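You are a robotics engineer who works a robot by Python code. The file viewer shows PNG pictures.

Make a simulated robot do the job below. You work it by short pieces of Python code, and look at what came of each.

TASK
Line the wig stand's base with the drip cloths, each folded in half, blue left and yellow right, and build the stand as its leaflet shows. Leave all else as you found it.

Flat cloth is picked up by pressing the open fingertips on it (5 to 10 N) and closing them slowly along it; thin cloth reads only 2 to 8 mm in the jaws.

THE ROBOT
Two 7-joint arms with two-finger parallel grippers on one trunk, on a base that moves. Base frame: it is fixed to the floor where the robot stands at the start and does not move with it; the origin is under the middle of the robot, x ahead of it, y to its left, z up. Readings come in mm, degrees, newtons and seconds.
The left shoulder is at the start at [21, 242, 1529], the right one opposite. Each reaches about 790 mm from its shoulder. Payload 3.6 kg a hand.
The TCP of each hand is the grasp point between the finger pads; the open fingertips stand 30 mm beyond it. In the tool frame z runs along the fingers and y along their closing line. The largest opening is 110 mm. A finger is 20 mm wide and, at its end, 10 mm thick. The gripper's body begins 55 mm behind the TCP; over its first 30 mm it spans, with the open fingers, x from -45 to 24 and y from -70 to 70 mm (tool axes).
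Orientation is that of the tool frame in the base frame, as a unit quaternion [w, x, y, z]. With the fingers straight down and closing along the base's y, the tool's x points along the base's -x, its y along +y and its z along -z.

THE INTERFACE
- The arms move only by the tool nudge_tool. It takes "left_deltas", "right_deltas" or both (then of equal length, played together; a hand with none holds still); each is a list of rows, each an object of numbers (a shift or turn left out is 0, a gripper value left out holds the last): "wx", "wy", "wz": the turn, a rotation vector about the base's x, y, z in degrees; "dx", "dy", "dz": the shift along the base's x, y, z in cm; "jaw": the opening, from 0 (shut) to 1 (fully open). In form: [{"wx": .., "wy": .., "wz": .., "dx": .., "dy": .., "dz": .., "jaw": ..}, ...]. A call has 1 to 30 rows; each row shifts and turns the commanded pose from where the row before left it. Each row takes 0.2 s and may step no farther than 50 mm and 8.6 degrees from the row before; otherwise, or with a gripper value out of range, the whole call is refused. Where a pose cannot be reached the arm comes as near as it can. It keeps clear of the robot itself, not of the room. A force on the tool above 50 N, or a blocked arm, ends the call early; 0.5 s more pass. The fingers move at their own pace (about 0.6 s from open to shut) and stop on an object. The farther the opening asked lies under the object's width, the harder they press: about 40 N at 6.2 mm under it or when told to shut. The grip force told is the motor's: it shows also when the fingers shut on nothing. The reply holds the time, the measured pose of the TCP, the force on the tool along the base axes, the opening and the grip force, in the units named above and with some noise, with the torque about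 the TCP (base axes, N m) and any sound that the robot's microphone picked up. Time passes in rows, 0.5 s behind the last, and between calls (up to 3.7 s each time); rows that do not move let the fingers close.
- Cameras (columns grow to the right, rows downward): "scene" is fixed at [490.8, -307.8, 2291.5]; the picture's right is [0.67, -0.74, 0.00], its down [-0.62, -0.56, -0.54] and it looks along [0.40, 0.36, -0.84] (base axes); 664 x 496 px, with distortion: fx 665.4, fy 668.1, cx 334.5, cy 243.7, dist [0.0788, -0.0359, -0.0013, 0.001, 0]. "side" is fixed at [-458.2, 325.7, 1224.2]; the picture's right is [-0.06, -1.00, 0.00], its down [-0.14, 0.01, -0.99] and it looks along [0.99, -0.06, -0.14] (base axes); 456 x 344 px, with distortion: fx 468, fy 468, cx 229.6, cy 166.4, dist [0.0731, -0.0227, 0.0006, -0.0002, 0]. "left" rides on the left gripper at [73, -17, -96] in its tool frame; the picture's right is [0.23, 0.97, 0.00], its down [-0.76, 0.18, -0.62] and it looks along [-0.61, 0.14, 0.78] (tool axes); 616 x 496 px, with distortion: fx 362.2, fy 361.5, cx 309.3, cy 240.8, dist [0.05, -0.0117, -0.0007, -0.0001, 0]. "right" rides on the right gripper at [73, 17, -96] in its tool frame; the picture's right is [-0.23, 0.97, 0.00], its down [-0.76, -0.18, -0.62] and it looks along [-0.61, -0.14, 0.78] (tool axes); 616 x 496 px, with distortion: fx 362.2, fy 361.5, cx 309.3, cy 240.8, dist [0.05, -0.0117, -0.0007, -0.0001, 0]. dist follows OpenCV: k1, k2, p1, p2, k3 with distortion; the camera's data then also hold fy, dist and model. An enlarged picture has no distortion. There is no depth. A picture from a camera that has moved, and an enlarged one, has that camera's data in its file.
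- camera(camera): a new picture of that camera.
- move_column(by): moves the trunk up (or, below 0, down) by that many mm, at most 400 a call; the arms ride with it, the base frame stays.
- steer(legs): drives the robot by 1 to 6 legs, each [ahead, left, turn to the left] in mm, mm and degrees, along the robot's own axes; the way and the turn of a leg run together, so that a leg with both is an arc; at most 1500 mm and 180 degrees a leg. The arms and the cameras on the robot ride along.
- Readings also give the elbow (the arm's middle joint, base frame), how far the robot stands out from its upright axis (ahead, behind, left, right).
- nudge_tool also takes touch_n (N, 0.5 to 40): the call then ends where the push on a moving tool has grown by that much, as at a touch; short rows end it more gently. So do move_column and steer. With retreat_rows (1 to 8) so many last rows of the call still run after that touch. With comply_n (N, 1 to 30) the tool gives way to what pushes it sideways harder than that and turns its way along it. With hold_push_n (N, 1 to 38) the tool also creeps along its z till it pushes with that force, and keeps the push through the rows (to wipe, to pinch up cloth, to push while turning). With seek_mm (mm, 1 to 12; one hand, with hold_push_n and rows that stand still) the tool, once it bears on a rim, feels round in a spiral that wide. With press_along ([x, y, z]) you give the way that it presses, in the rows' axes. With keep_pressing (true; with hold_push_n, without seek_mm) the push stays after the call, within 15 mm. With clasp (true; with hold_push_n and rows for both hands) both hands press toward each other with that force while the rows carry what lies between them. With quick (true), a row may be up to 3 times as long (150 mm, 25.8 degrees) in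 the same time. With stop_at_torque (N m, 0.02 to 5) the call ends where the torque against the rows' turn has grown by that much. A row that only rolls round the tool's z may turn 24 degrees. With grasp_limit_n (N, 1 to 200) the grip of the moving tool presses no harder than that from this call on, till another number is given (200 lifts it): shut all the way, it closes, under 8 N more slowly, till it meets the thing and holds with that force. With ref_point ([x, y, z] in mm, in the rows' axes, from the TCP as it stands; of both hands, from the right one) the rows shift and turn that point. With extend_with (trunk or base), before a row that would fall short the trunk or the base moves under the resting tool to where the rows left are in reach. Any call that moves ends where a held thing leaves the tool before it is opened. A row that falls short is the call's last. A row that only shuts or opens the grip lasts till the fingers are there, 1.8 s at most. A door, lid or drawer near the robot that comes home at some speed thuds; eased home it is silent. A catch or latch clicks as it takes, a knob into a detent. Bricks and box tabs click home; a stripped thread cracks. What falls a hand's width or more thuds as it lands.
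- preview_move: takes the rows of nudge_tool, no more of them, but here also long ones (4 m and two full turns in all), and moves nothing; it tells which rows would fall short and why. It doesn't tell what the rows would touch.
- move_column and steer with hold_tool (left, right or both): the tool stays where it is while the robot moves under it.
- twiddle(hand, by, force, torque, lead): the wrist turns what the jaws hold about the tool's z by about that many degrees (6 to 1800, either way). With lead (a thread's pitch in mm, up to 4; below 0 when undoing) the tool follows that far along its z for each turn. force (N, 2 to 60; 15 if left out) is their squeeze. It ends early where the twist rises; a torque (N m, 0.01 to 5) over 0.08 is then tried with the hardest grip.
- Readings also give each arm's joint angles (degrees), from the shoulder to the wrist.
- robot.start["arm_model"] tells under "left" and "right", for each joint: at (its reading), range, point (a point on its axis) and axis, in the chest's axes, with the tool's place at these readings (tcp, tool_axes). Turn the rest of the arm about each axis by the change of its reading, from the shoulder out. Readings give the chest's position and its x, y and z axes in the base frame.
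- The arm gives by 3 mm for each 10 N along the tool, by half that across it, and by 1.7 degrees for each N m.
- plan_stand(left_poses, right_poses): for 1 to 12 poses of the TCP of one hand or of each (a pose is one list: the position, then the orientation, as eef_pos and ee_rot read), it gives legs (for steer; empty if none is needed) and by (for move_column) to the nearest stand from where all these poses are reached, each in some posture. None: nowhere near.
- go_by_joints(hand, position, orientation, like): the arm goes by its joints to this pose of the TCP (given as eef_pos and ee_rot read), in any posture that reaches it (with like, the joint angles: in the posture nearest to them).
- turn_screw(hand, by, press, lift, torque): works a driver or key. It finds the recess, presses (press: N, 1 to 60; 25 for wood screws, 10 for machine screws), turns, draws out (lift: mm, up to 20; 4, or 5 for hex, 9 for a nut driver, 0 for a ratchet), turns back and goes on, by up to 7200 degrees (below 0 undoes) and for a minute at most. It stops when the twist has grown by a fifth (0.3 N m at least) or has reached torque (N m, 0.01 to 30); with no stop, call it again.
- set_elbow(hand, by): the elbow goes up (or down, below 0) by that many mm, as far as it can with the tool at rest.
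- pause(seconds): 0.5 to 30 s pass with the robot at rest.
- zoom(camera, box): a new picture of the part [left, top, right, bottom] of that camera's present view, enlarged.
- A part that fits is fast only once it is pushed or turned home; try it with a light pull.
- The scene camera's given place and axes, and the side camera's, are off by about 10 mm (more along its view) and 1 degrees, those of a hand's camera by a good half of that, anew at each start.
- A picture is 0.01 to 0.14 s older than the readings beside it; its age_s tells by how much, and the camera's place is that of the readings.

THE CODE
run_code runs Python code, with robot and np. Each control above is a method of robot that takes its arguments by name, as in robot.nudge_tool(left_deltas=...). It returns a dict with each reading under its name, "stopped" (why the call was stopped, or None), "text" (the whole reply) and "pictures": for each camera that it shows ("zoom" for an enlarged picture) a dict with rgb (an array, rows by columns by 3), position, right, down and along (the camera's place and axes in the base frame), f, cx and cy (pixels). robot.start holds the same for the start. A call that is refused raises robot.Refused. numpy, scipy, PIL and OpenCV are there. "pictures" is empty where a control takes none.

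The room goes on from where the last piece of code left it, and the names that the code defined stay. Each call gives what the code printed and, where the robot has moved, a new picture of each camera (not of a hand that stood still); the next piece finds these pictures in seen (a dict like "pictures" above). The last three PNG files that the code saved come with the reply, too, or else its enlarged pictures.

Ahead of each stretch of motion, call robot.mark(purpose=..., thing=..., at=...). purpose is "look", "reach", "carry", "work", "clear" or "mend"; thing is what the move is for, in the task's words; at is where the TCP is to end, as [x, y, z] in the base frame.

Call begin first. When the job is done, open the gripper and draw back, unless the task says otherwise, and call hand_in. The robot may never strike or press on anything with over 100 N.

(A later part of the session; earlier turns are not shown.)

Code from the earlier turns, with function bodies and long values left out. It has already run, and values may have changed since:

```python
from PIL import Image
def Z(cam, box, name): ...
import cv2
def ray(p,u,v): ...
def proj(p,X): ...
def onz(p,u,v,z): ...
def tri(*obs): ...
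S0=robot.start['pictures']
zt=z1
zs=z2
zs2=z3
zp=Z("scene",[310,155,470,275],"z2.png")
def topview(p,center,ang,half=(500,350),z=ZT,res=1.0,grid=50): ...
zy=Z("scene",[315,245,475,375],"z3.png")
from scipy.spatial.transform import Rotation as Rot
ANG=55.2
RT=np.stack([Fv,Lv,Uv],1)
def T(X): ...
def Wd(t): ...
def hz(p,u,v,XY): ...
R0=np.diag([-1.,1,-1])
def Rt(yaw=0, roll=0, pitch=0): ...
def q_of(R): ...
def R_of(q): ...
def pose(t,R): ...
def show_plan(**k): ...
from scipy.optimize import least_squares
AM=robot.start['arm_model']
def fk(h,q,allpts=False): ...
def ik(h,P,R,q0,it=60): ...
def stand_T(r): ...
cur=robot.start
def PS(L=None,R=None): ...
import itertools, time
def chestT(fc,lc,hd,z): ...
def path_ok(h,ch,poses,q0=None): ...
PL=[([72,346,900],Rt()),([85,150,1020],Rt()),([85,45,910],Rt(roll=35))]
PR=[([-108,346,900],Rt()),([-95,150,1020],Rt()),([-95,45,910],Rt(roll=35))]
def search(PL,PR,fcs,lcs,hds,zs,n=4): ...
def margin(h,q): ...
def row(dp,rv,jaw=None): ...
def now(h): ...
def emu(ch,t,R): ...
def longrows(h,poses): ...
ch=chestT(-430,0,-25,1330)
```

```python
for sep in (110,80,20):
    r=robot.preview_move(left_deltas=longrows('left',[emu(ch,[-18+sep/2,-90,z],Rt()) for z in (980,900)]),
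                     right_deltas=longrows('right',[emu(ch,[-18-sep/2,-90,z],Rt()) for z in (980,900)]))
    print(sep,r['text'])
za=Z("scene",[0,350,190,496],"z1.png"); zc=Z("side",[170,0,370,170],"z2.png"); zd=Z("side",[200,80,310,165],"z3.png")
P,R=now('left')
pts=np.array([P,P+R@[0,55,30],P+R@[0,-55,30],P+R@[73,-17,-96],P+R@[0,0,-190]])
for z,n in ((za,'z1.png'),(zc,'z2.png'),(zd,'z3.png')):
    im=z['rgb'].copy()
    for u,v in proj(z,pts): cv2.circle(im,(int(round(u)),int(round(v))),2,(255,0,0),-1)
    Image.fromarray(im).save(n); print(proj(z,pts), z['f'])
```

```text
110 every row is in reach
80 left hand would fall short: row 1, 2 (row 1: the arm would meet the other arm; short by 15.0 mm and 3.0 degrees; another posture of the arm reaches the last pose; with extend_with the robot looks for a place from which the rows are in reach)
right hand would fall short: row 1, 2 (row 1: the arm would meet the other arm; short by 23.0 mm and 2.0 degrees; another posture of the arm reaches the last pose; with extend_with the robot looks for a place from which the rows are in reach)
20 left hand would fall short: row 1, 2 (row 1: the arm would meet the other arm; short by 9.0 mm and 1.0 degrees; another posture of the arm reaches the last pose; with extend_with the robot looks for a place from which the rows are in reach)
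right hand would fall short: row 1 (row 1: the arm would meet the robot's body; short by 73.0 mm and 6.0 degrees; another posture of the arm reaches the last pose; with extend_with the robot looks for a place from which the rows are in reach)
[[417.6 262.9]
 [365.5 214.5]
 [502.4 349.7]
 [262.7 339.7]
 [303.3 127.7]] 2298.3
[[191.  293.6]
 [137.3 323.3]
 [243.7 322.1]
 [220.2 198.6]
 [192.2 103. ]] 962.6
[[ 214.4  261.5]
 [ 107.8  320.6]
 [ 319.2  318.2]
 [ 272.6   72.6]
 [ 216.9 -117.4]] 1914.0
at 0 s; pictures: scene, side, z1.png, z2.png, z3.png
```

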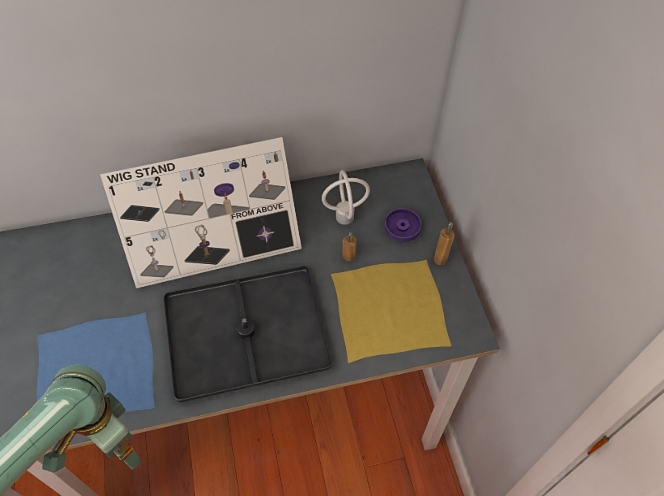

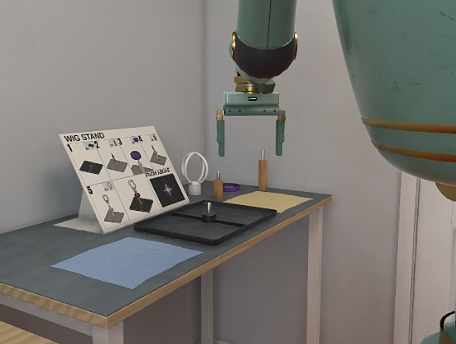

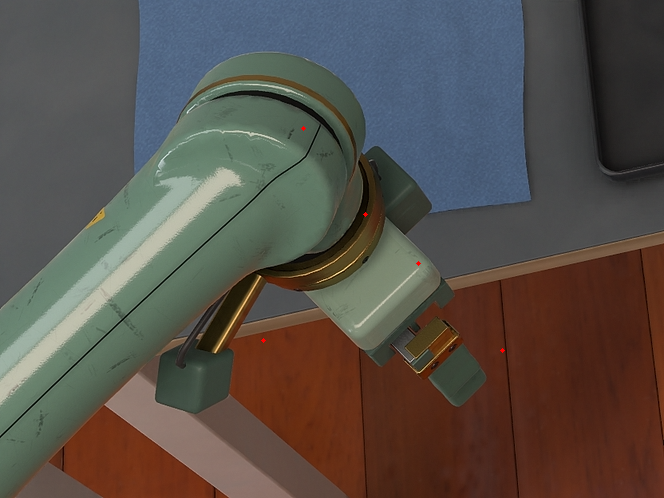

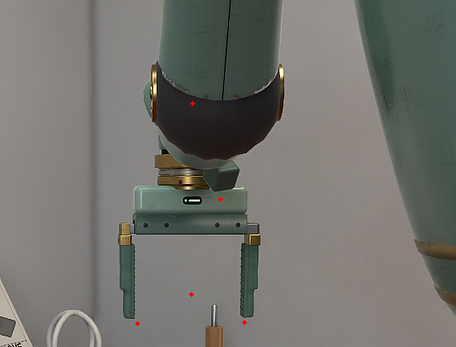

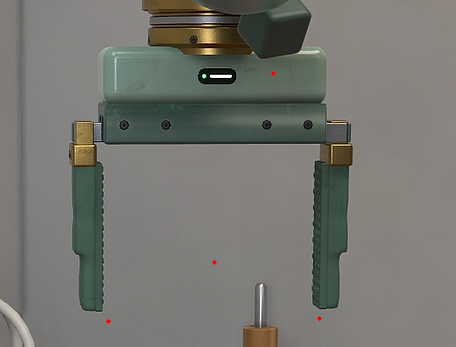

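```python
SEP=165
def test(fc,hd,z,pitch,d0):
    ch=chestT(fc,0,hd,z)
    seq=[(-18,d0,990,0),(-18,d0,905,0),(-6,d0,1025,0),(-6,d0-50,990,8),(-6,d0-85,955,15),(-6,d0-112,922,20),(-6,d0-130,940,20),(-6,d0-130,1000,0)]
    r=robot.preview_move(left_deltas=longrows('left',[emu(ch,[f+SEP/2,l,zz],Rt(roll=ro,pitch=pitch)) for f,l,zz,ro in seq]),
                     right_deltas=longrows('right',[emu(ch,[f-SEP/2,l,zz],Rt(roll=ro,pitch=pitch)) for f,l,zz,ro in seq]))
    print(fc,hd,z,pitch,d0,r['text'][:330].replace('\n',' || '))
for args in [(-420,-20,1330,-6,0),(-420,-20,1330,-6,20),(-420,-25,1330,-6,0),(-420,-25,1330,-6,-20),(-405,-25,1330,0,0),(-405,-25,1330,-3,-10),(-430,-25,1330,-8,-10),(-420,-32,1330,-6,-25)]: test(*args)
```

```text
-420 -20 1330 -6 0 right hand would fall short: row 1, 2, 3 (row 1: the arm would meet the robot's body; short by 10.0 mm and 1.0 degrees; another posture of the arm reaches the last pose; with extend_with the robot looks for a place from which the rows are in reach)
-420 -20 1330 -6 20 right hand would fall short: row 1, 2, 3 (row 1: the arm would meet the robot's body; short by 37.0 mm and 2.0 degrees; another posture of the arm reaches the last pose; with extend_with the robot looks for a place from which the rows are in reach)
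-420 -25 1330 -6 0 right hand would fall short: row 1, 2, 3 (row 1: the arm would meet the robot's body; short by 33.0 mm and 2.0 degrees; another posture of the arm reaches the last pose; with extend_with the robot looks for a place from which the rows are in reach)
-420 -25 1330 -6 -20 right hand would fall short: row 1, 2, 3 (row 1: the arm would meet the robot's body; short by 10.0 mm and 1.0 degrees; another posture of the arm reaches the last pose; with extend_with the robot looks for a place from which the rows are in reach)
-405 -25 1330 0 0 right hand would fall short: row 1, 2, 3 (row 1: the arm would meet the robot's body; short by 23.0 mm and 1.0 degrees; another posture of the arm reaches the last pose; with extend_with the robot looks for a place from which the rows are in reach)
-405 -25 1330 -3 -10 right hand would fall short: row 1, 2, 3 (row 1: the arm would meet the robot's body; short by 12.0 mm and 1.0 degrees; another posture of the arm reaches the last pose; with extend_with the robot looks for a place from which the rows are in reach)
-430 -25 1330 -8 -10 right hand would fall short: row 1, 2, 3 (row 1: the arm would meet the robot's body; short by 24.0 mm and 2.0 degrees; another posture of the arm reaches the last pose; with extend_with the robot looks for a place from which the rows are in reach)
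-420 -32 1330 -6 -25 right hand would fall short: row 1, 2, 3, 6 (row 1: the arm would meet the robot's body; short by 44.0 mm and 4.0 degrees; another posture of the arm reaches the last pose; with extend_with the robot looks for a place from which the rows are in reach)
at 0 s; pictures: scene, side
```

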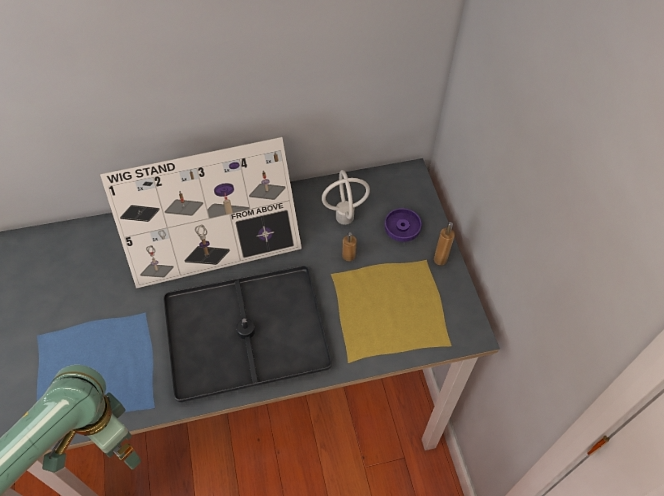

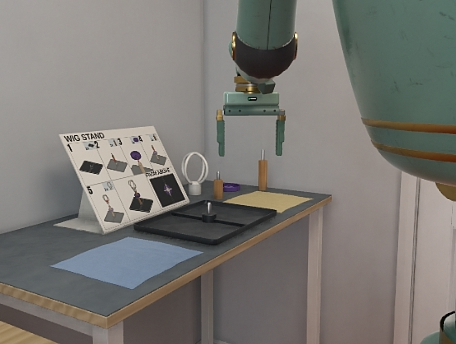

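```python
for args in [(-420,-15,1330,-6,-10),(-420,-15,1330,-6,-25),(-430,-15,1330,-6,-10),(-420,-20,1330,-6,-25),(-430,-20,1330,-6,-25),(-440,-20,1310,-6,-25),(-420,-20,1310,-3,-25),(-415,-18,1310,0,-20),(-440,-15,1310,-8,-15)]: test(*args)
```

```text
-420 -15 1330 -6 -10 left hand would fall short: row 6, 7 (row 6: the arm is stretched; short by 15.0 mm and 2.0 degrees; another posture of the arm reaches the last pose; with extend_with the robot looks for a place from which the rows are in reach) || right hand would fall short: row 2, 3 (row 2: the arm would meet the robot's body; short by 50.0 mm 
-420 -15 1330 -6 -25 left hand would fall short: row 6, 7, 8 (row 6: joint 2 at its end (1 is at the shoulder); short by 23.0 mm and 3.0 degrees; another posture of the arm reaches the last pose; with extend_with the robot looks for a place from which the rows are in reach) || right hand would fall short: row 2 (row 2: the arm would meet the robot's bo
-430 -15 1330 -6 -10 left hand would fall short: row 6, 7 (row 6: joint 2 at its end (1 is at the shoulder); short by 21.0 mm and 2.0 degrees; another posture of the arm reaches the last pose; with extend_with the robot looks for a place from which the rows are in reach) || right hand would fall short: row 2, 3 (row 2: the arm would meet the robot's bo
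-420 -20 1330 -6 -25 left hand would fall short: row 6, 7 (row 6: the arm is stretched; short by 7.0 mm and 1.0 degrees; another posture of the arm reaches the last pose; with extend_with the robot looks for a place from which the rows are in reach) || right hand would fall short: row 2, 3 (row 2: the arm would meet the robot's body; short by 46.0 mm a
-430 -20 1330 -6 -25 left hand would fall short: row 6, 7 (row 6: the arm is stretched; short by 13.0 mm and 1.0 degrees; another posture of the arm reaches the last pose; with extend_with the robot looks for a place from which the rows are in reach) || right hand would fall short: row 2, 3 (row 2: the arm would meet the robot's body; short by 53.0 mm 
-440 -20 1310 -6 -25 left hand would fall short: row 6, 7 (row 6: the arm is stretched; short by 13.0 mm and 1.0 degrees; another posture of the arm reaches the last pose; with extend_with the robot looks for a place from which the rows are in reach) || right hand would fall short: row 2 (row 2: the arm would meet the robot's body; short by 41.0 mm and
-420 -20 1310 -3 -25 left hand would fall short: row 6, 7 (row 6: joint 2 at its end (1 is at the shoulder); short by 7.0 mm and 1.0 degrees; another posture of the arm reaches the last pose; with extend_with the robot looks for a place from which the rows are in reach) || right hand would fall short: row 2 (row 2: the arm would meet the robot's body; 
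-415 -18 1310 0 -20 left hand would fall short: row 6, 7 (row 6: joint 2 at its end (1 is at the shoulder); short by 13.0 mm and 1.0 degrees; another posture of the arm reaches the last pose; with extend_with the robot looks for a place from which the rows are in reach) || right hand would fall short: row 2 (row 2: the arm would meet the robot's body;
-440 -15 1310 -8 -15 left hand would fall short: row 6, 7, 8 (row 6: joint 2 at its end (1 is at the shoulder); short by 20.0 mm and 2.0 degrees; another posture of the arm reaches the last pose; with extend_with the robot looks for a place from which the rows are in reach) || right hand would fall short: row 2 (row 2: the arm would meet the robot's bo
at 0 s; pictures: scene, side
```

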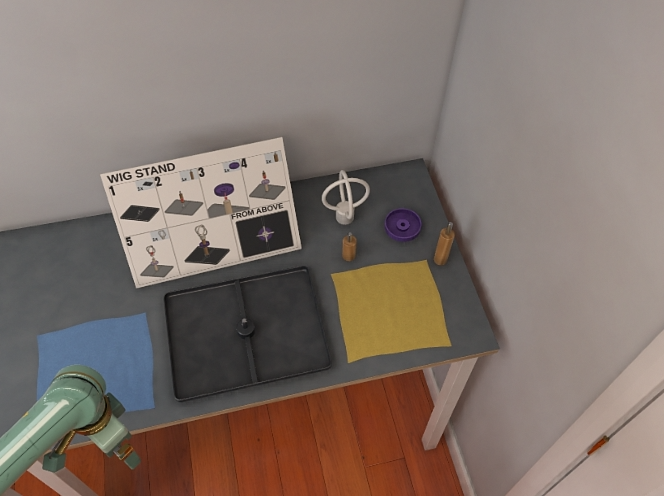

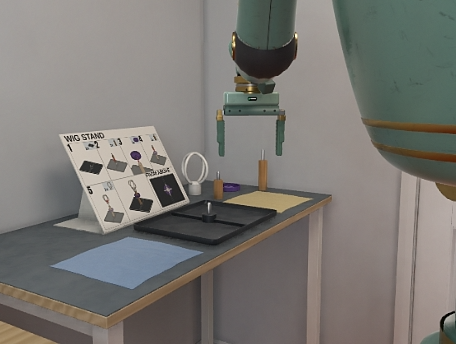

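```python
import re
def badrows(txt):
    out={}
    for h in ('left','right'):
        m=re.search(h+r' hand would fall short: row ([0-9, to]+)\(',txt)
        s=set()
        if m:
            for part in m.group(1).split(','):
                nums=[int(x) for x in re.findall(r'\d+',part)]
                if len(nums)==2: s|=set(range(nums[0],nums[1]+1))
                else: s|=set(nums)
        out[h]=s
    return out
def prev2(ch,seq,pitch,sep=165):
    r=robot.preview_move(left_deltas=longrows('left',[emu(ch,[f+sep/2,l,zz],Rt(roll=ro,pitch=pitch)) for f,l,zz,ro in seq]),
                     right_deltas=longrows('right',[emu(ch,[f-sep/2,l,zz],Rt(roll=ro,pitch=pitch)) for f,l,zz,ro in seq]))
    return r['text']
t0=time.time()
for fc,hd,z,pitch in [(-420,-25,1330,-5),(-420,-25,1290,-5),(-400,-25,1330,-5),(-420,-35,1310,-5),(-400,-15,1330,-5),(-400,-30,1310,0)]:
    ch=chestT(fc,0,hd,z); mid=-4.4*-hd; line=''
    for name,f,zz,ro in (('pinch',-18,905,0),('lift',-6,1020,0),('lay+',-6,925,15),('lay-',-6,925,-15)):
        lim=[]
        for sg in (-1,1):
            m2=mid+3*ro
            seq=[(-18,mid-60,1000,0),(-18,mid,990,0),(f,m2,zz,ro)]+[(f,m2+sg*15*k,zz,ro) for k in range(1,11)]
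            b=badrows(prev2(ch,seq,pitch)); bb=b['left']|b['right']
            lim.append(seq[min(bb)-2][1] if bb and min(bb)>3 else (None if bb else seq[-1][1]))
        line+=f' {name} {[None if x is None else round(x) for x in lim]}'
    print(fc,hd,z,pitch,line,round(time.time()-t0))
```

```text
-420 -25 1330 -5  pinch [-215, -65] lift [-260, -20] lay+ [None, None] lay- [-260, -65] 4
-420 -25 1290 -5  pinch [-245, -50] lift [-260, 10] lay+ [-185, -50] lay- [-290, -50] 8
-400 -25 1330 -5  pinch [-230, -65] lift [-260, -5] lay+ [-185, -50] lay- [-275, -65] 13
-420 -35 1310 -5  pinch [-274, -79] lift [-304, -64] lay+ [None, None] lay- [-319, -124] 17
-400 -15 1330 -5  pinch [-186, -36] lift [-216, 24] lay+ [None, None] lay- [-231, -21] 22
-400 -30 1310 0  pinch [-252, -72] lift [-282, -27] lay+ [-207, -72] lay- [-297, -72] 27
at 0 s; pictures: scene, side
```

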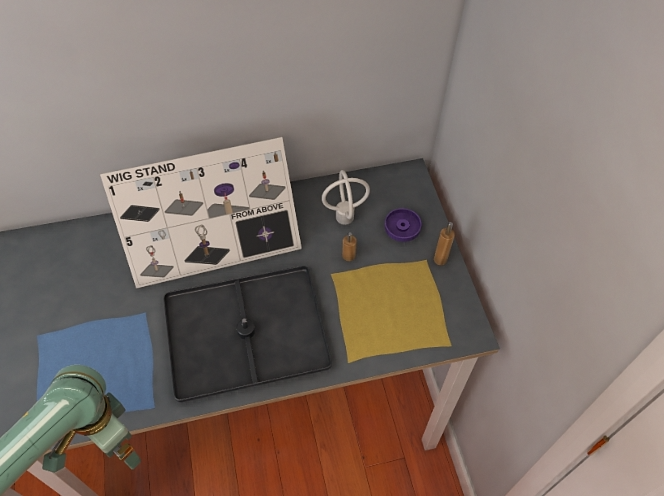

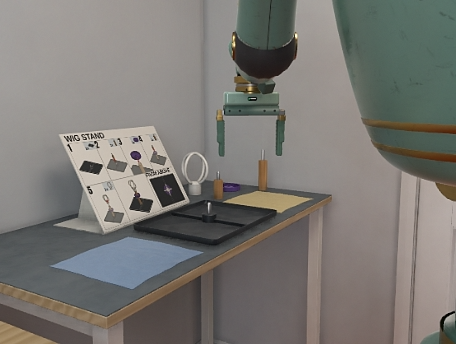

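```python
from scipy.interpolate import PchipInterpolator
def upd(r,quiet=False):
    global cur
    cur={**cur,**r}
    if not quiet: status(r)
    return r
def eul(R):
    M=RT.T@R@R0.T; e=Rot.from_matrix(M).as_euler('XYZ',degrees=True); return e  # roll,pitch,yaw
def status(r=None):
    r=r or cur
    if r.get('stopped'): print('STOPPED:',r['stopped'])
    for h in ('left','right'):
        p,R=now(h); print(h,'T',T(p),'rpy',eul(R),'F',np.array(cur[h+'_wrist_force'])@RT,'w',cur[h+'_width'],'g',cur[h+'_gripper_force'])
    x,y,hd=cur['robot x, y, heading']; print('base',T([x,y,0])[:2],round(hd-ANG,1),'chest',T(cur['chest position']),'t',cur['t'])
    for ln in r['text'].split('\n'):
        if not re.match(r'(t:|left_|right_|trunk travel|robot x|stands out|chest )',ln): print('  >',ln)
def mkrows(paths,speed=30,rspeed=6.5,n=None,ease=True):
    # paths: {hand:[(tableXYZ,R,width or None),...]} equal lengths; smooth path through the waypoints
    D={};seg=None
    for h,wps in paths.items():
        p,R=now(h); P=[p]+[Wd(w[0]) for w in wps]; Rs=[R]+[w[1] for w in wps]
        rv=[np.zeros(3)]+[Rot.from_matrix(x@R.T).as_rotvec(degrees=True) for x in Rs[1:]]
        J=[cur[h+'_width']]; use=False
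        for w in wps:
            if len(w)>2 and w[2] is not None: J.append(w[2]); use=True
            else: J.append(J[-1])
        s=np.array([max(np.linalg.norm(P[i+1]-P[i])/speed,np.linalg.norm(rv[i+1]-rv[i])/rspeed,0.05) for i in range(len(wps))])
        seg=s if seg is None else np.maximum(seg,s); D[h]=(np.array(P),np.array(rv),np.array(J),use,R)
    tt=np.r_[0,np.cumsum(seg)]
    N=n or int(np.ceil(tt[-1]+(1.0 if ease else 0))); N=min(N,30)
    w=np.ones(N)
    if ease and N>=3: w[0]=0.55; w[-1]=0.45
    s=np.r_[0,np.cumsum(w)]/w.sum()*tt[-1]
    out={}
    for h,(P,rv,J,use,R) in D.items():
        Ps=PchipInterpolator(tt,T(P))(s)@RT.T; rs=Rot.from_rotvec(PchipInterpolator(tt,rv)(s),degrees=True); Js=PchipInterpolator(tt,J)(s)
        out[h+'_deltas']=[row(Ps[i+1]-Ps[i],(rs[i+1]*rs[i].inv()).as_rotvec(degrees=True),Js[i+1]/110 if use else None) for i in range(N)]
    return out
def go(paths,speed=30,rspeed=6.5,n=None,check=True,ease=True,**kw):
    rows=mkrows(paths,speed,rspeed,n,ease)
    if check:
        t=robot.preview_move(**rows)['text']
        if 'every row is in reach' not in t: print('NOT MOVED:',t); raise SystemExit
    return upd(robot.nudge_tool(**rows,**kw))
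def mark(purpose,thing,t): robot.mark(purpose=purpose,thing=thing,at=[float(v) for v in Wd(t)])
PITCH=-4
ch=chestT(-420,346+68,-25,1290)
pl,Rl=emu(ch,[-18+SEP/2,346,990],Rt(pitch=PITCH)); pr,Rr=emu(ch,[-18-SEP/2,346,990],Rt(pitch=PITCH))
print(pl,pr)
mark('reach','blue drip cloth',T(pl-[0,0,240]))
go({'left':[(T(pl),Rl,56)],'right':[(T(pr),Rr,56)]},speed=38)
r=upd(robot.move_column(by=-240)); print(r['text'])
```

```text
[ 468.5  142.9 1227.3] [ 319.    73.2 1227.9]
left T [-353.   230.3 1226.8] rpy [ -1.7  -3.3 -30.2] F [0.9 0.6 0.5] w 55.8 g 0.0
right T [-496.7  312.5 1228.8] rpy [ -1.9  -3.1 -30.4] F [-0.7  0.3 -0.3] w 55.2 g 0.1
base [-737.2  531.8] -55.4 chest [-735.3  531.4 1528.3] t 4.1
  > left joints allow a turn about the tool's z of: [300.0, -50.0]
  > right joints allow a turn about the tool's z of: [20.0, -350.0]
left T [-350.8  230.7  987.1] rpy [ -1.7  -3.4 -30.2] F [ 0.2  0.  -0.2] w 55.8 g 0.0
right T [-494.8  311.9  989.2] rpy [ -1.9  -3.1 -30.4] F [-0.5  0.2  0.1] w 55.2 g 0.0
base [-737.2  531.8] -55.4 chest [-721.1  510.7 1289.4] t 7.6
t: 7.6
left_eef_pos: [468.4, 144.6, 987.1]
left_ee_rot: [0.032, -0.217, 0.976, 0.009]
left_wrist_force: [0.1, 0.2, -0.2]
left_moment: [0.01, -0.01, 0.0]
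left_width: 55.8
left_gripper_force: 0.0
left_joint angles: [72.2, 32.4, -80.8, 98.0, 102.8, -109.2, 124.3]
left_elbow: [304.6, 386.0, 1190.7]
right_eef_pos: [319.5, 72.7, 989.2]
right_ee_rot: [0.031, -0.215, 0.976, 0.006]
right_wrist_force: [-0.5, -0.3, 0.1]
right_moment: [-0.02, -0.02, 0.03]
right_width: 55.2
right_gripper_force: 0.0
right_joint angles: [42.3, -5.4, -64.1, 103.0, 139.3, 164.4, 159.1]
right_elbow: [249.5, -187.7, 1055.5]
trunk travel left (down, up): [-403.0, 361.0]
robot x, y, heading: [0.6, -0.8, -0.2]
stands out: [512.0, 308.0, 452.0, 300.0]
chest position: [27.1, 0.3, 1289.4]
chest axes: [[0.9974, 0.0, -0.0715], [0.0, 1.0, -0.0001], [0.0715, 0.0001, 0.9974]]
at 8 s; pictures: scene, right, left, side
```

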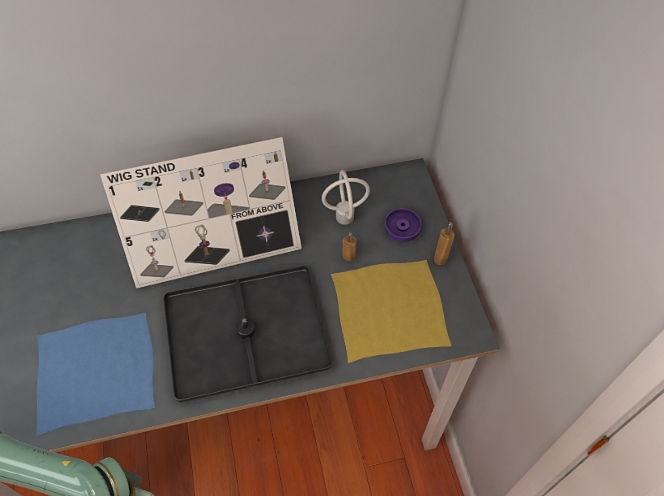

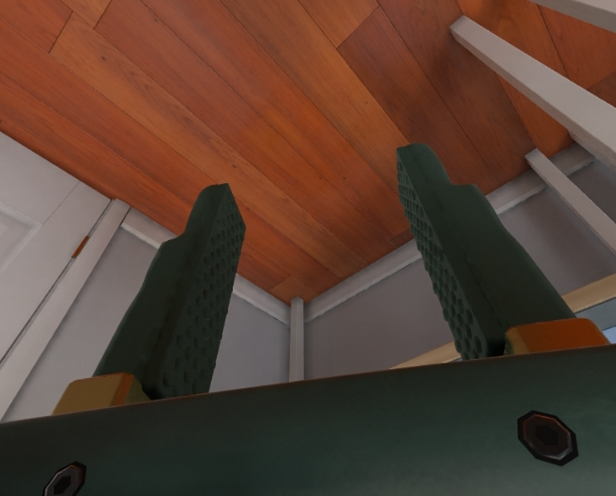

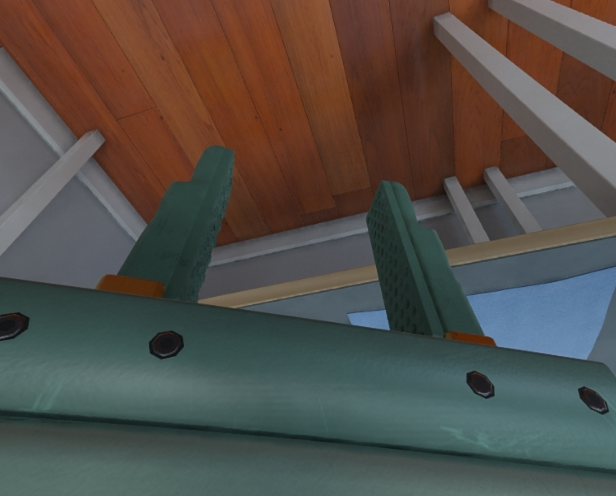

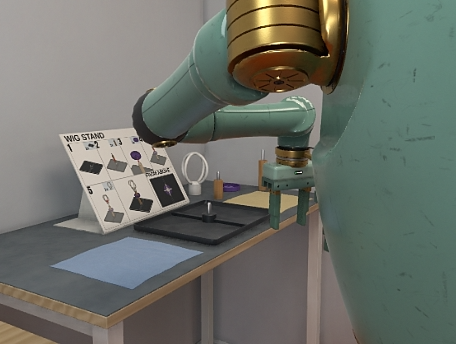

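```python
S1=dict(seen)
print('left leg foot',[T(onz(S1['left'],u,v,0)) for u,v in [(435,32),(433,16),(450,12)]],[T(onz(S1['right'],u,v,0)) for u,v in [(455,38),(450,27),(464,15)]])
print('second leg',T(onz(S1['left'],489,7,0)))
print('right leg',[T(onz(S1['left'],u,v,0)) for u,v in [(95,130),(104,140)]],[T(onz(S1['right'],u,v,0)) for u,v in [(291,299),(304,298)]])
for c in ('left','right'):
    print(c,[onz(S1[c],u,0,250) for u in (0,150,308,450,615)])
zb=Z("scene",[15,305,185,445],"z1.png")
print([T(onz(S1['scene'],u,495,250)) for u in (0,100,200,300,400)])
```

```text
left leg foot [array([-103.7,  482.5,    0. ]), array([-141.3,  479.8,    0. ]), array([-137.2,  520.5,    0. ])] [array([-95.4, 481. ,   0. ]), array([-127.6,  483.8,    0. ]), array([-126.8,  522. ,    0. ])]
second leg [-118.7  611.8    0. ]
right leg [array([-131.6, -548.3,    0. ]), array([ -95.6, -544. ,    0. ])] [array([ 367.2, -606.3,    0. ]), array([ 404.5, -557.8,    0. ])]
left [array([ 883.8, -284.3,  250. ]), array([704.8, -66.6, 250. ]), array([517. , 167.2, 250. ]), array([352.8, 378.6, 250. ]), array([169.5, 620.5, 250. ])]
right [array([ 488.3, -471.2,  250. ]), array([ 427.5, -202.7,  250. ]), array([365. ,  88.8, 250. ]), array([312.6, 354.4, 250. ]), array([255.8, 661.5, 250. ])]
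[array([-41.6, 789. , 250. ]), array([-110.9,  512.3,  250. ]), array([-180.,  232.,  250.]), array([-248.1,  -51. ,  250. ]), array([-314.3, -334.9,  250. ])]
at 8 s; pictures: z1.png
```

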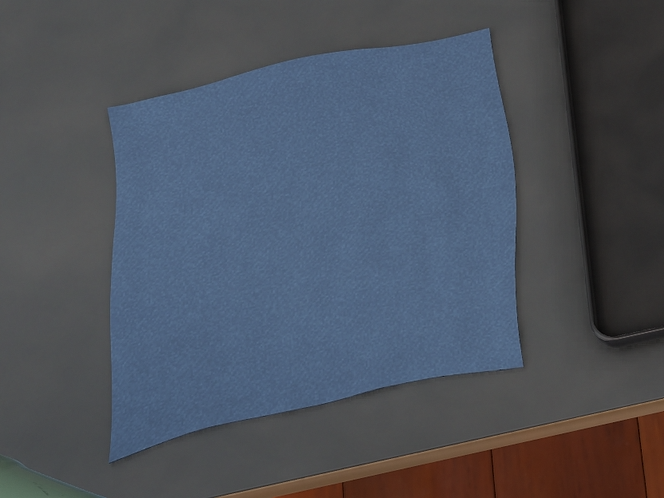

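```python
def leg_to(f,l,hd):
    x,y,h=cur['robot x, y, heading']; d=Wd([f,l,0])[:2]-[x,y]; hh=np.radians(h)
    d=np.array([[np.cos(hh),np.sin(hh)],[-np.sin(hh),np.cos(hh)]])@d
    th=np.radians(hd+ANG-h)
    if abs(th)>1e-4:
        V=np.array([[np.sin(th),-(1-np.cos(th))],[1-np.cos(th),np.sin(th)]])/th; d=np.linalg.solve(V,d)
    return [float(d[0]),float(d[1]),float(np.degrees(th))]
lg=leg_to(-448,-110,-25); print(lg)
mark('reach','yellow drip cloth',[-105,-190,990])
r=upd(robot.steer(legs=[lg]))
```

```text
[642.6275284118603, -307.16800426035223, 30.400000000000006]
left T [  45.5 -174.6  985.8] rpy [ 0.3 -3.7  0.4] F [-0.5  0.2 -0.1] w 55.8 g 0.0
right T [-119.1 -177.2  988.6] rpy [ 0.  -3.6  0.2] F [ 0.4  0.  -0.2] w 55.2 g 0.0
base [-441.5 -110.7] -24.8 chest [-415.5 -121.5 1288.3] t 15.4
at 15 s; pictures: scene, right, left, side
```

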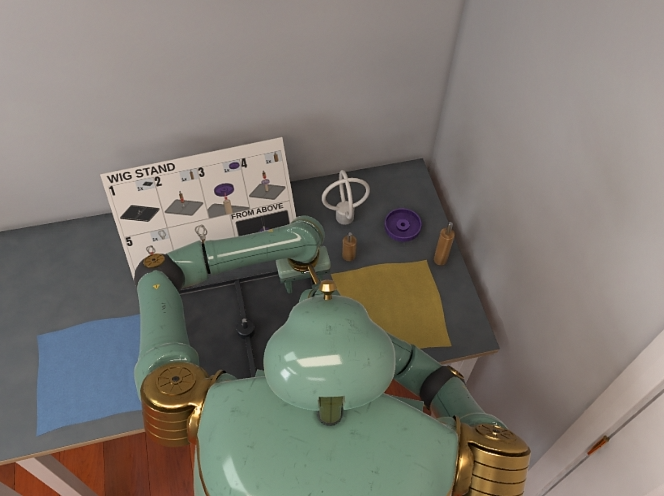

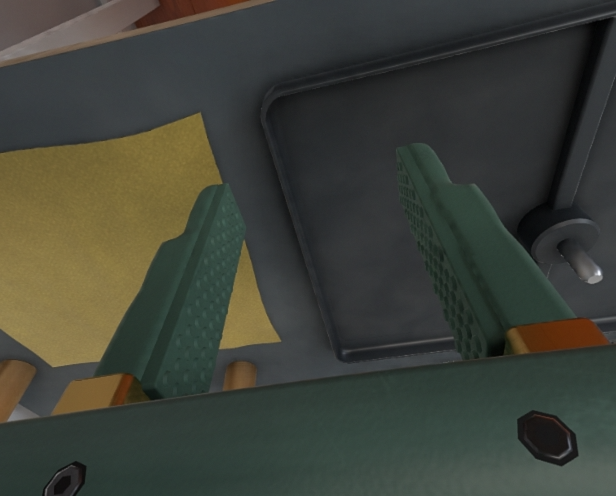

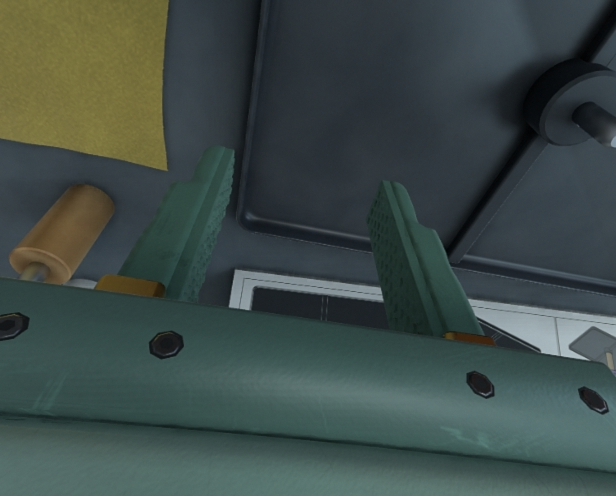

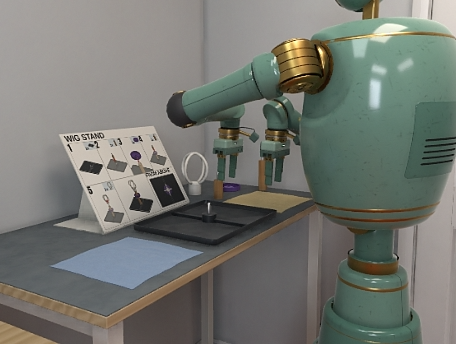

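```python
S2=dict(seen); C2=dict(cur)
X,e=tri((S2['right'],282,342),(S2['left'],167,170)); print(T(X),e)
for z in (870,876):
    print(z,[T(onz(S2['right'],u,v,z)) for u,v in [(282,342),(201,113),(52,367)]],T(onz(S2['left'],167,170,z)), T(onz(S2['right'],593,277,z+57)))
def tipsproj(p,c,h):
    P=np.array(c[h+'_eef_pos']);R=R_of(c[h+'_ee_rot']);w=c[h+'_width']/2
    return proj(p,[P+R@[x,s*w,30] for s in (-1,1) for x in (10,-10)])
for h in ('left','right'):
    print(h,tipsproj(S2[h],cur,h).tolist(), tipsproj(S0[h],robot.start,h).tolist())
za=Z('left',[150,110,450,330],'z1.png'); zc=Z('right',[170,90,470,320],'z2.png')
for z,n,h in ((za,'z1.png','left'),(zc,'z2.png','right')):
    im=z['rgb'].copy()
    for u,v in tipsproj(z,cur,h): cv2.circle(im,(int(round(u)),int(round(v))),2,(255,0,0),-1)
    Image.fromarray(im).resize((1232,992),Image.LANCZOS).save(n)
```

```text
[ 107.8 -255.6  875. ] [0.6, 0.6]
870 [array([ 115.4, -258.6,  870. ]), array([-127.3, -238.8,  870. ]), array([  98.3, -508.7,  870. ])] [ 111.4 -256.5  870. ] [  4.9 -27.2 927. ]
876 [array([ 106.4, -255.8,  876. ]), array([-129.3, -236.5,  876. ]), array([  89.7, -498.7,  876. ])] [ 107.2 -254.7  876. ] [ -3.2 -32.4 933. ]
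left [[244.5017906109529, 153.81181369660405], [238.72785812281694, 198.5465812509451], [385.81856583704473, 183.91786159560033], [369.08895994915895, 223.95990987051024]] [[166.9682375139125, 138.43724073399144], [167.77849105286717, 186.3419875492188], [450.6168366161554, 198.49171599956816], [428.98037027933356, 236.81339508207876]]
right [[236.5794671400227, 186.70873928183642], [253.06561866417653, 226.7272526689256], [377.3573409417036, 157.1015235726486], [382.87962916114543, 201.79891325551486]] [[170.1706360567104, 195.59381147834384], [191.63631363380546, 234.1142193124541], [452.48740964047505, 135.48880936854255], [451.5478659337999, 183.56257047281997]]
at 15 s; pictures: z1.png, z2.png
```

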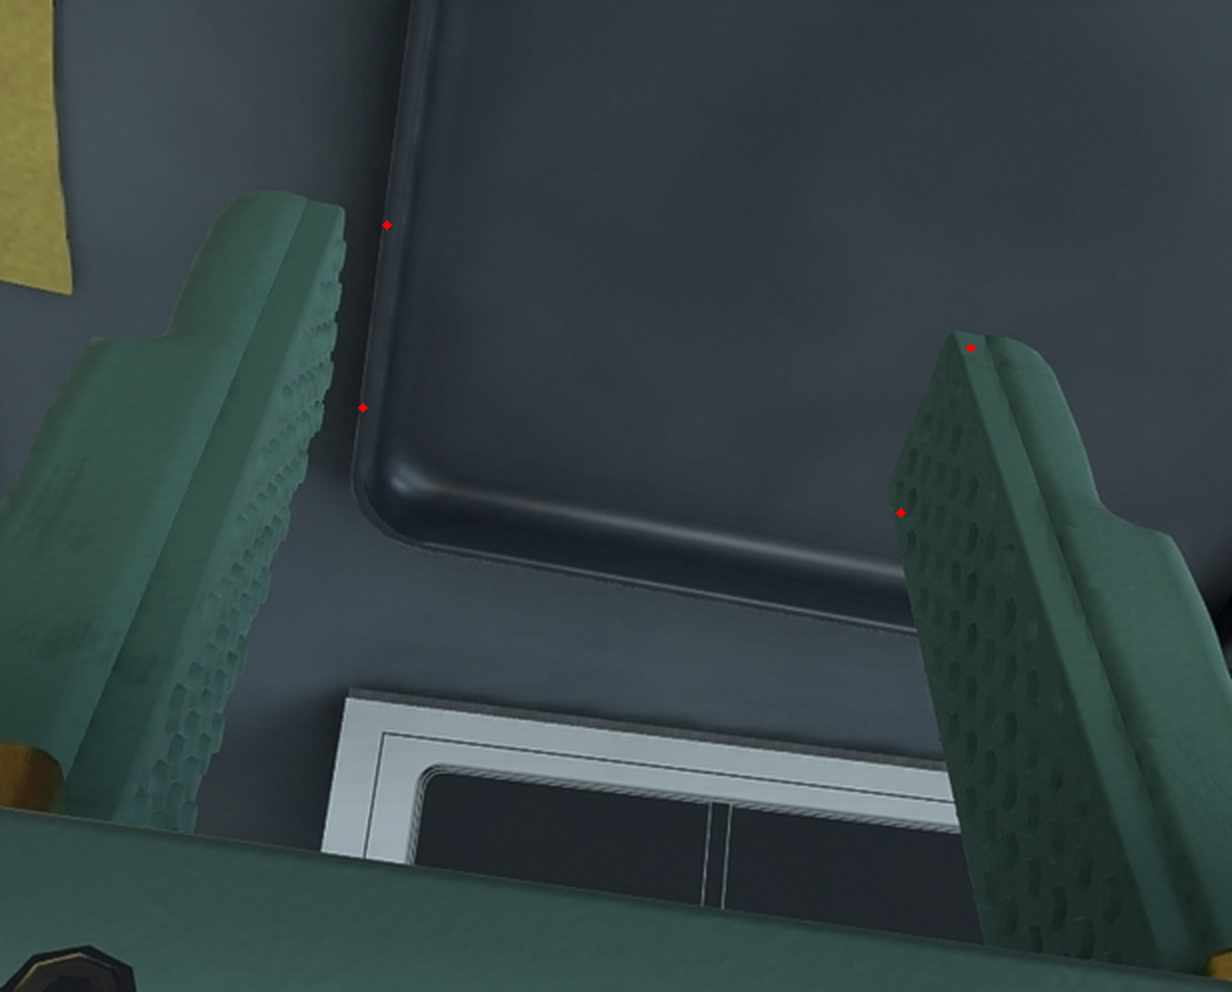

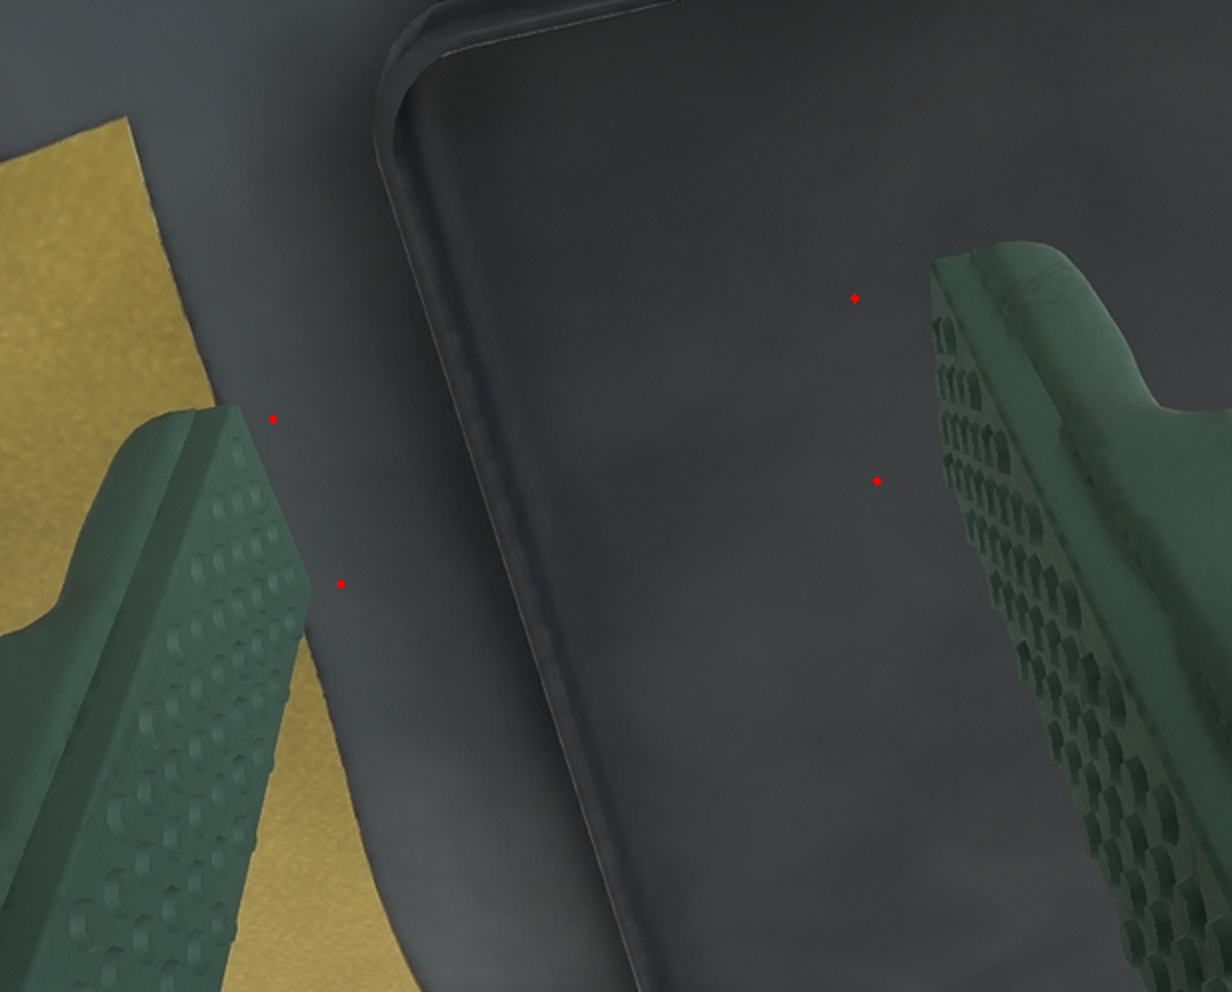

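```python
def crops(items,name='crops.png',half=20,sc=7,cols=5):
    ims=[]
    for p,u,v in items:
        M=np.array([[sc,0,-(u-half)*sc],[0,sc,-(v-half)*sc]],float)
        im=cv2.warpAffine(p['rgb'],M,(2*half*sc,2*half*sc),flags=cv2.INTER_CUBIC).astype(float)
        lo,hi=np.percentile(im,[0.5,99.8]); im=np.clip((im-lo)/(hi-lo+1)*235+10,0,255).astype(np.uint8).copy()
        c=half*sc
        for k in range(-half,half+1,5): 
            cv2.line(im,(c+k*sc,0),(c+k*sc,6),(255,255,0),1); cv2.line(im,(0,c+k*sc),(6,c+k*sc),(255,255,0),1)
        cv2.drawMarker(im,(c,c),(255,0,0),cv2.MARKER_CROSS,12,1)
        cv2.putText(im,f'{len(ims)}:{u:.0f},{v:.0f}',(10,22),cv2.FONT_HERSHEY_SIMPLEX,0.5,(255,60,60),1)
        ims.append(im)
    while len(ims)%cols: ims.append(np.zeros_like(ims[0]))
    Image.fromarray(np.vstack([np.hstack(ims[i:i+cols]) for i in range(0,len(ims),cols)])).save(name)
zl2,zr2=za,zc
crops([(S0['right'],153,198),(S0['right'],177,239),(S0['right'],487,129),(S0['right'],482,183),(S0['left'],157,135),(S0['left'],159,186),(S0['left'],446,193),(S0['left'],426,230),
(S2['right'],282,342),(S2['right'],201,113),(S2['right'],52,367),(S2['left'],167,170),(S2['right'],593,277),(S2['right'],600,20),(S2['left'],457,262)])
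```

```text
at 15 s; pictures: crops.png
```

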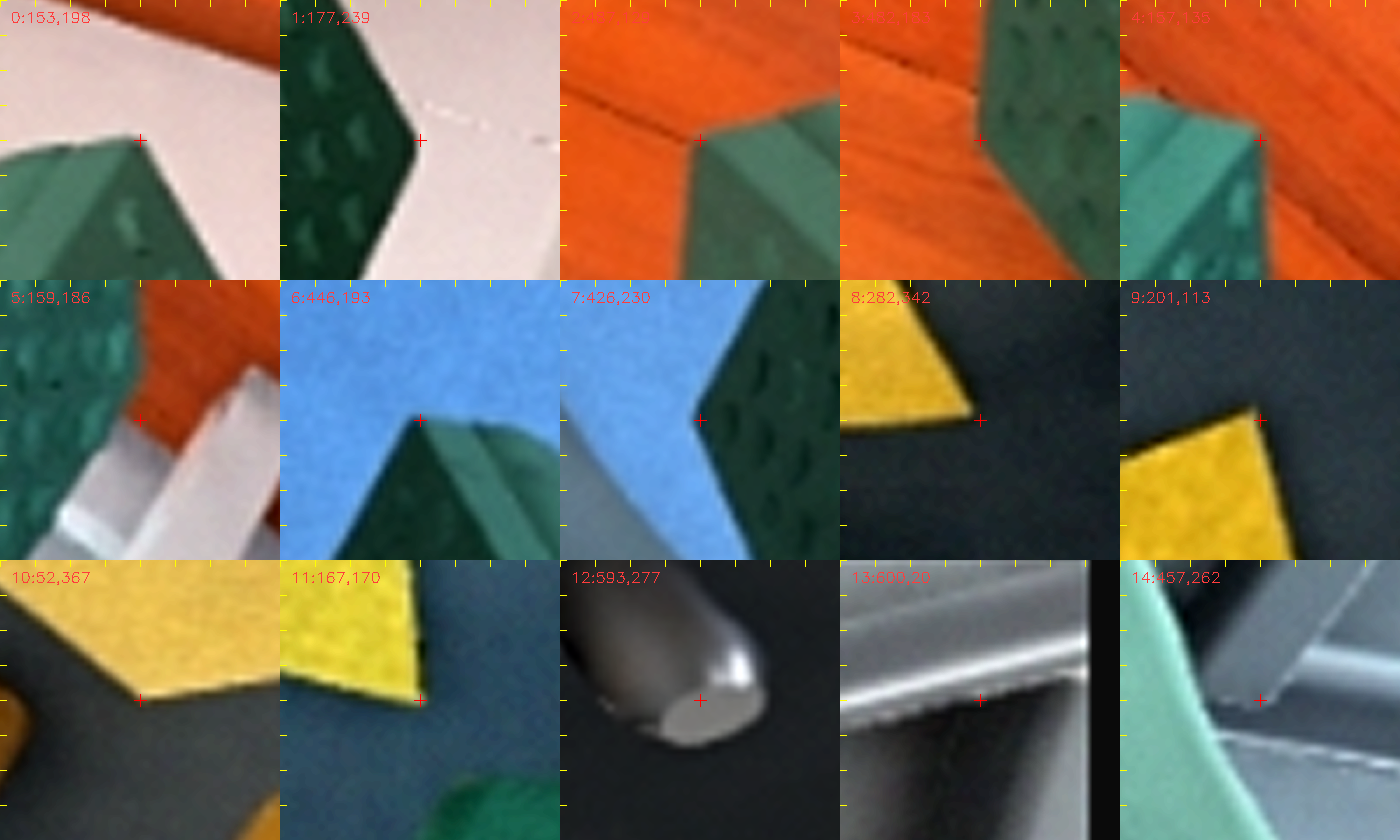

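```python
CAL={c:np.zeros(6) for c in ('scene','side','left','right')}
def cor(p,cam,x=None):
    x=CAL[cam] if x is None else x
    M=np.array([p['right'],p['down'],p['along']]).T; M2=M@Rot.from_rotvec(x[3:],degrees=True).as_matrix()
    q=dict(p); q['position']=np.array(p['position'])+M@x[:3]; q['right'],q['down'],q['along']=M2.T; return q
# finger observations: cam, pic, reading, hand, side, xsign, u, v, pixel scale
C0=robot.start
FO=[('right',S0['right'],C0,'right',-1,1,153,197.5),('right',S0['right'],C0,'right',-1,-1,177.3,239),('right',S0['right'],C0,'right',1,1,486,129),('right',S0['right'],C0,'right',1,-1,481.3,183),
('left',S0['left'],C0,'left',-1,1,157.5,133.5),('left',S0['left'],C0,'left',-1,-1,159.3,180),('left',S0['left'],C0,'left',1,1,445,192.3),('left',S0['left'],C0,'left',1,-1,425,230),
('right',zr2,C2,'right',-1,1,118.3,202.2),('right',zr2,C2,'right',-1,-1,155,292),('right',zr2,C2,'right',1,1,465,130.5),
('left',zl2,C2,'left',-1,1,172.3,103),('left',zl2,C2,'left',1,1,477.2,165.2),('left',zl2,C2,'left',1,-1,444,244),
('side',zd,C0,'left',1,1,103,311),('side',zd,C0,'left',-1,1,314,308.5)]
PO={'yBL':[('right',S2['right'],281.5,341),('left',S2['left'],167.3,171),('scene',zy,86,111)],
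'yFL':[('right',S2['right'],200.5,111.3),('scene',zy,152,452),('side',zs,433,160)],
'yBR':[('right',S2['right'],52,367),('scene',zy,454,57),('side',zs2,330,215)],
'yFR':[('scene',zy,549,386)],
'pin':[('right',S2['right'],595,278.7),('scene',zt,311,208),('side',zs2,148,258.5)],
'bFR':[('left',S0['left'],367,177),('scene',zb,523,367),('side',zs,217,269),('left',S1['left'],347,313)],
'bFL':[('scene',zb,109,462),('side',S0['side'],131,289)],
'bBL':[('scene',zb,108,108),('side',S0['side'],50,265.5)],
'bBR':[('scene',zb,490,28)],
'short':[('scene',zp,166,324),('side',zs2,183,142)],'long':[('scene',zp,583,281),('side',zs2,353,58)],'head':[('scene',zp,150,101),('side',zs2,90,68)]}
ONT=['yBL','yFL','yBR','yFR','bFR','bFL','bBL','bBR']
ZC=None
def BA(verbose=True):
    global PTS,ZCL,FING
    cams=list(CAL); names=list(PO)
    X0=[tri(*[(cor(p,c),u,v) for c,p,u,v in PO[n]])[0] if len(PO[n])>1 else onz(cor(PO[n][0][1],PO[n][0][0]),*PO[n][0][2:],875) for n in names]
    x0=np.r_[np.concatenate([CAL[c] for c in cams]),875,10,0,30,np.concatenate(X0)]
    f0={'scene':665,'side':468,'left':362,'right':362}
    def res(x,rep=False):
        cal={c:x[6*i:6*i+6] for i,c in enumerate(cams)}; zc,fx,fy,fz=x[24:28]; X=x[28:].reshape(-1,3); out=[]
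        for c in cams: out+=list(cal[c]/(np.array([10,10,25,1,1,1]) if c in('scene','side') else np.array([6,6,15,.6,.6,.6])))
        out+=[(fx-10)/1,fy/0.5,(fz-30)/0.7]
        if ZC: out.append((zc-ZC)/0.7)
        for c,p,C,h,s,xs,u,v in FO:
            P=np.array(C[h+'_eef_pos'])+R_of(C[h+'_ee_rot'])@[xs*fx,s*(C[h+'_width']/2+fy),fz]
            e=(proj(cor(p,c,cal[c]),P)[0]-[u,v])*f0[c]/p['f']; out+=list(e/(0.8 if c==h else 0.5))
            if rep: print('fing',c,e,end='; ')
        for i,n in enumerate(names):
            if rep: print('\n',n,T(X[i]),end=' ')
            for c,p,u,v in PO[n]:
                e=(proj(cor(p,c,cal[c]),X[i])[0]-[u,v])*f0[c]/p['f']; out+=list(e/(0.5 if c in('scene','side') else 1.3))
                if rep: print(c,e,end=' ')
            if n in ONT: out.append((X[i,2]-zc)/0.5)
        return np.array(out)
    s=least_squares(res,x0,loss='soft_l1',f_scale=2.0)
    for i,c in enumerate(cams): CAL[c]=s.x[6*i:6*i+6]
    PTS={n:T(s.x[28+3*i:31+3*i]) for i,n in enumerate(names)}; ZCL=s.x[24]; FING=s.x[25:28]
    if verbose: res(s.x,True)
    print('\n',{c:np.round(v,2).tolist() for c,v in CAL.items()},s.x[24:28],s.cost)
BA()
```

```text
fing right [-0.7 -2.1]; fing right [-0.5 -1. ]; fing right [-0.5 -2. ]; fing right [-0.6 -1.5]; fing left [-0. -0.]; fing left [0.1 0.1]; fing left [0.4 0.4]; fing left [0.3 0.2]; fing right [0.6 3.5]; fing right [0.9 4.4]; fing right [1.1 4.3]; fing left [ 0.7 -0.4]; fing left [-1.3 -0.5]; fing left [-0.4  0.4]; fing side [-0.6 -0.1]; fing side [0.7 0.1]; 
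 yBL [ 126.9 -260.5  850.2] right [0. 0.] left [-0.3 -0.2] scene [-0.2 -0. ] 
 yFL [-117.1 -244.1  850.2] right [-0.3 -0.1] scene [0.1 0.2] side [-0.7  0.1] 
 yBR [ 112.2 -511.   850.2] right [ 0.6 -0.8] scene [ 0.1 -0.2] side [ 0.3 -0.3] 
 yFR [-130.3 -493.6  850.2] scene [0. 0.] 
 pin [ 17.  -26.6 910. ] right [-0.   0.9] scene [0.1 0.5] side [-0.1  0.2] 
 bFR [-120.   200.2  850.1] left [-0.8 -1. ] scene [ 0.2 -0.1] side [-0.  -0.1] left [0.9 0.5] 
 bFL [-121.5  450.9  850. ] scene [-0.5 -0.3] side [ 0.4 -0.1] 
 bBL [119.8 449.4 850.3] scene [0.3 0.2] side [-0.3  0.1] 
 bBR [123.2 200.3 850.2] scene [0. 0.] 
 short [ 172.4 -319.2  947.9] scene [0. 0.] side [-0.1 -0. ] 
 long [ 106.9 -546.2 1010.4] scene [-0. -0.] side [0.1 0. ] 
 head [ 292.  -337.2 1008.6] scene [-0.2 -0.2] side [0.4 0.2] 
 {'scene': [-3.0, -1.84, -9.4, 0.56, 1.01, -0.18], 'side': [5.21, -2.43, -7.95, -0.52, -0.1, -0.19], 'left': [2.62, 2.92, -0.87, 0.16, -0.09, 0.43], 'right': [-2.59, -0.95, 18.44, 0.57, 0.44, -0.46]} [850.2   9.7   1.   30. ] 45.74946197586462
at 15 s; pictures: none, as the robot has not moved
```

```python
def mount(p,C,h):
    P=np.array(C[h+'_eef_pos']);R=R_of(C[h+'_ee_rot'])
    return R.T@(p['position']-P), R.T@np.array([p['right'],p['down'],p['along']]).T
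with np.printoptions(precision=3):
    for h,z in (('left',zl2),('right',zr2)):
        for p,C in ((S0[h],C0),(S2[h],C2),(C2['pictures'].get(h),C2),(z,C2)):
            if p: m=mount(p,C,h); print(h,m[0],m[1].T.ravel())
    r=robot.camera(camera='right'); print(r['text']); print(list(r.keys()))
```

```text
left [ 72.888 -17.811 -94.9  ] [ 0.227  0.974 -0.001 -0.762  0.178 -0.623 -0.607  0.142  0.782]
left [ 72.851 -17.732 -96.339] [ 0.228  0.974  0.001 -0.763  0.179 -0.622 -0.606  0.141  0.783]
left [ 72.851 -17.732 -96.339] [ 0.228  0.974  0.001 -0.763  0.179 -0.622 -0.606  0.141  0.783]
right [ 72.391  16.8   -95.655] [-0.227  0.974 -0.001 -0.761 -0.178 -0.624 -0.608 -0.141  0.782]
right [ 73.657  16.782 -94.859] [-0.227  0.974  0.002 -0.763 -0.177 -0.622 -0.605 -0.143  0.783]
right [ 73.657  16.782 -94.859] [-0.227  0.974  0.002 -0.763 -0.177 -0.622 -0.605 -0.143  0.783]
taken
['stopped', 'text', 'taken', 'pictures']
at 15 s; pictures: none, as the robot has not moved
```

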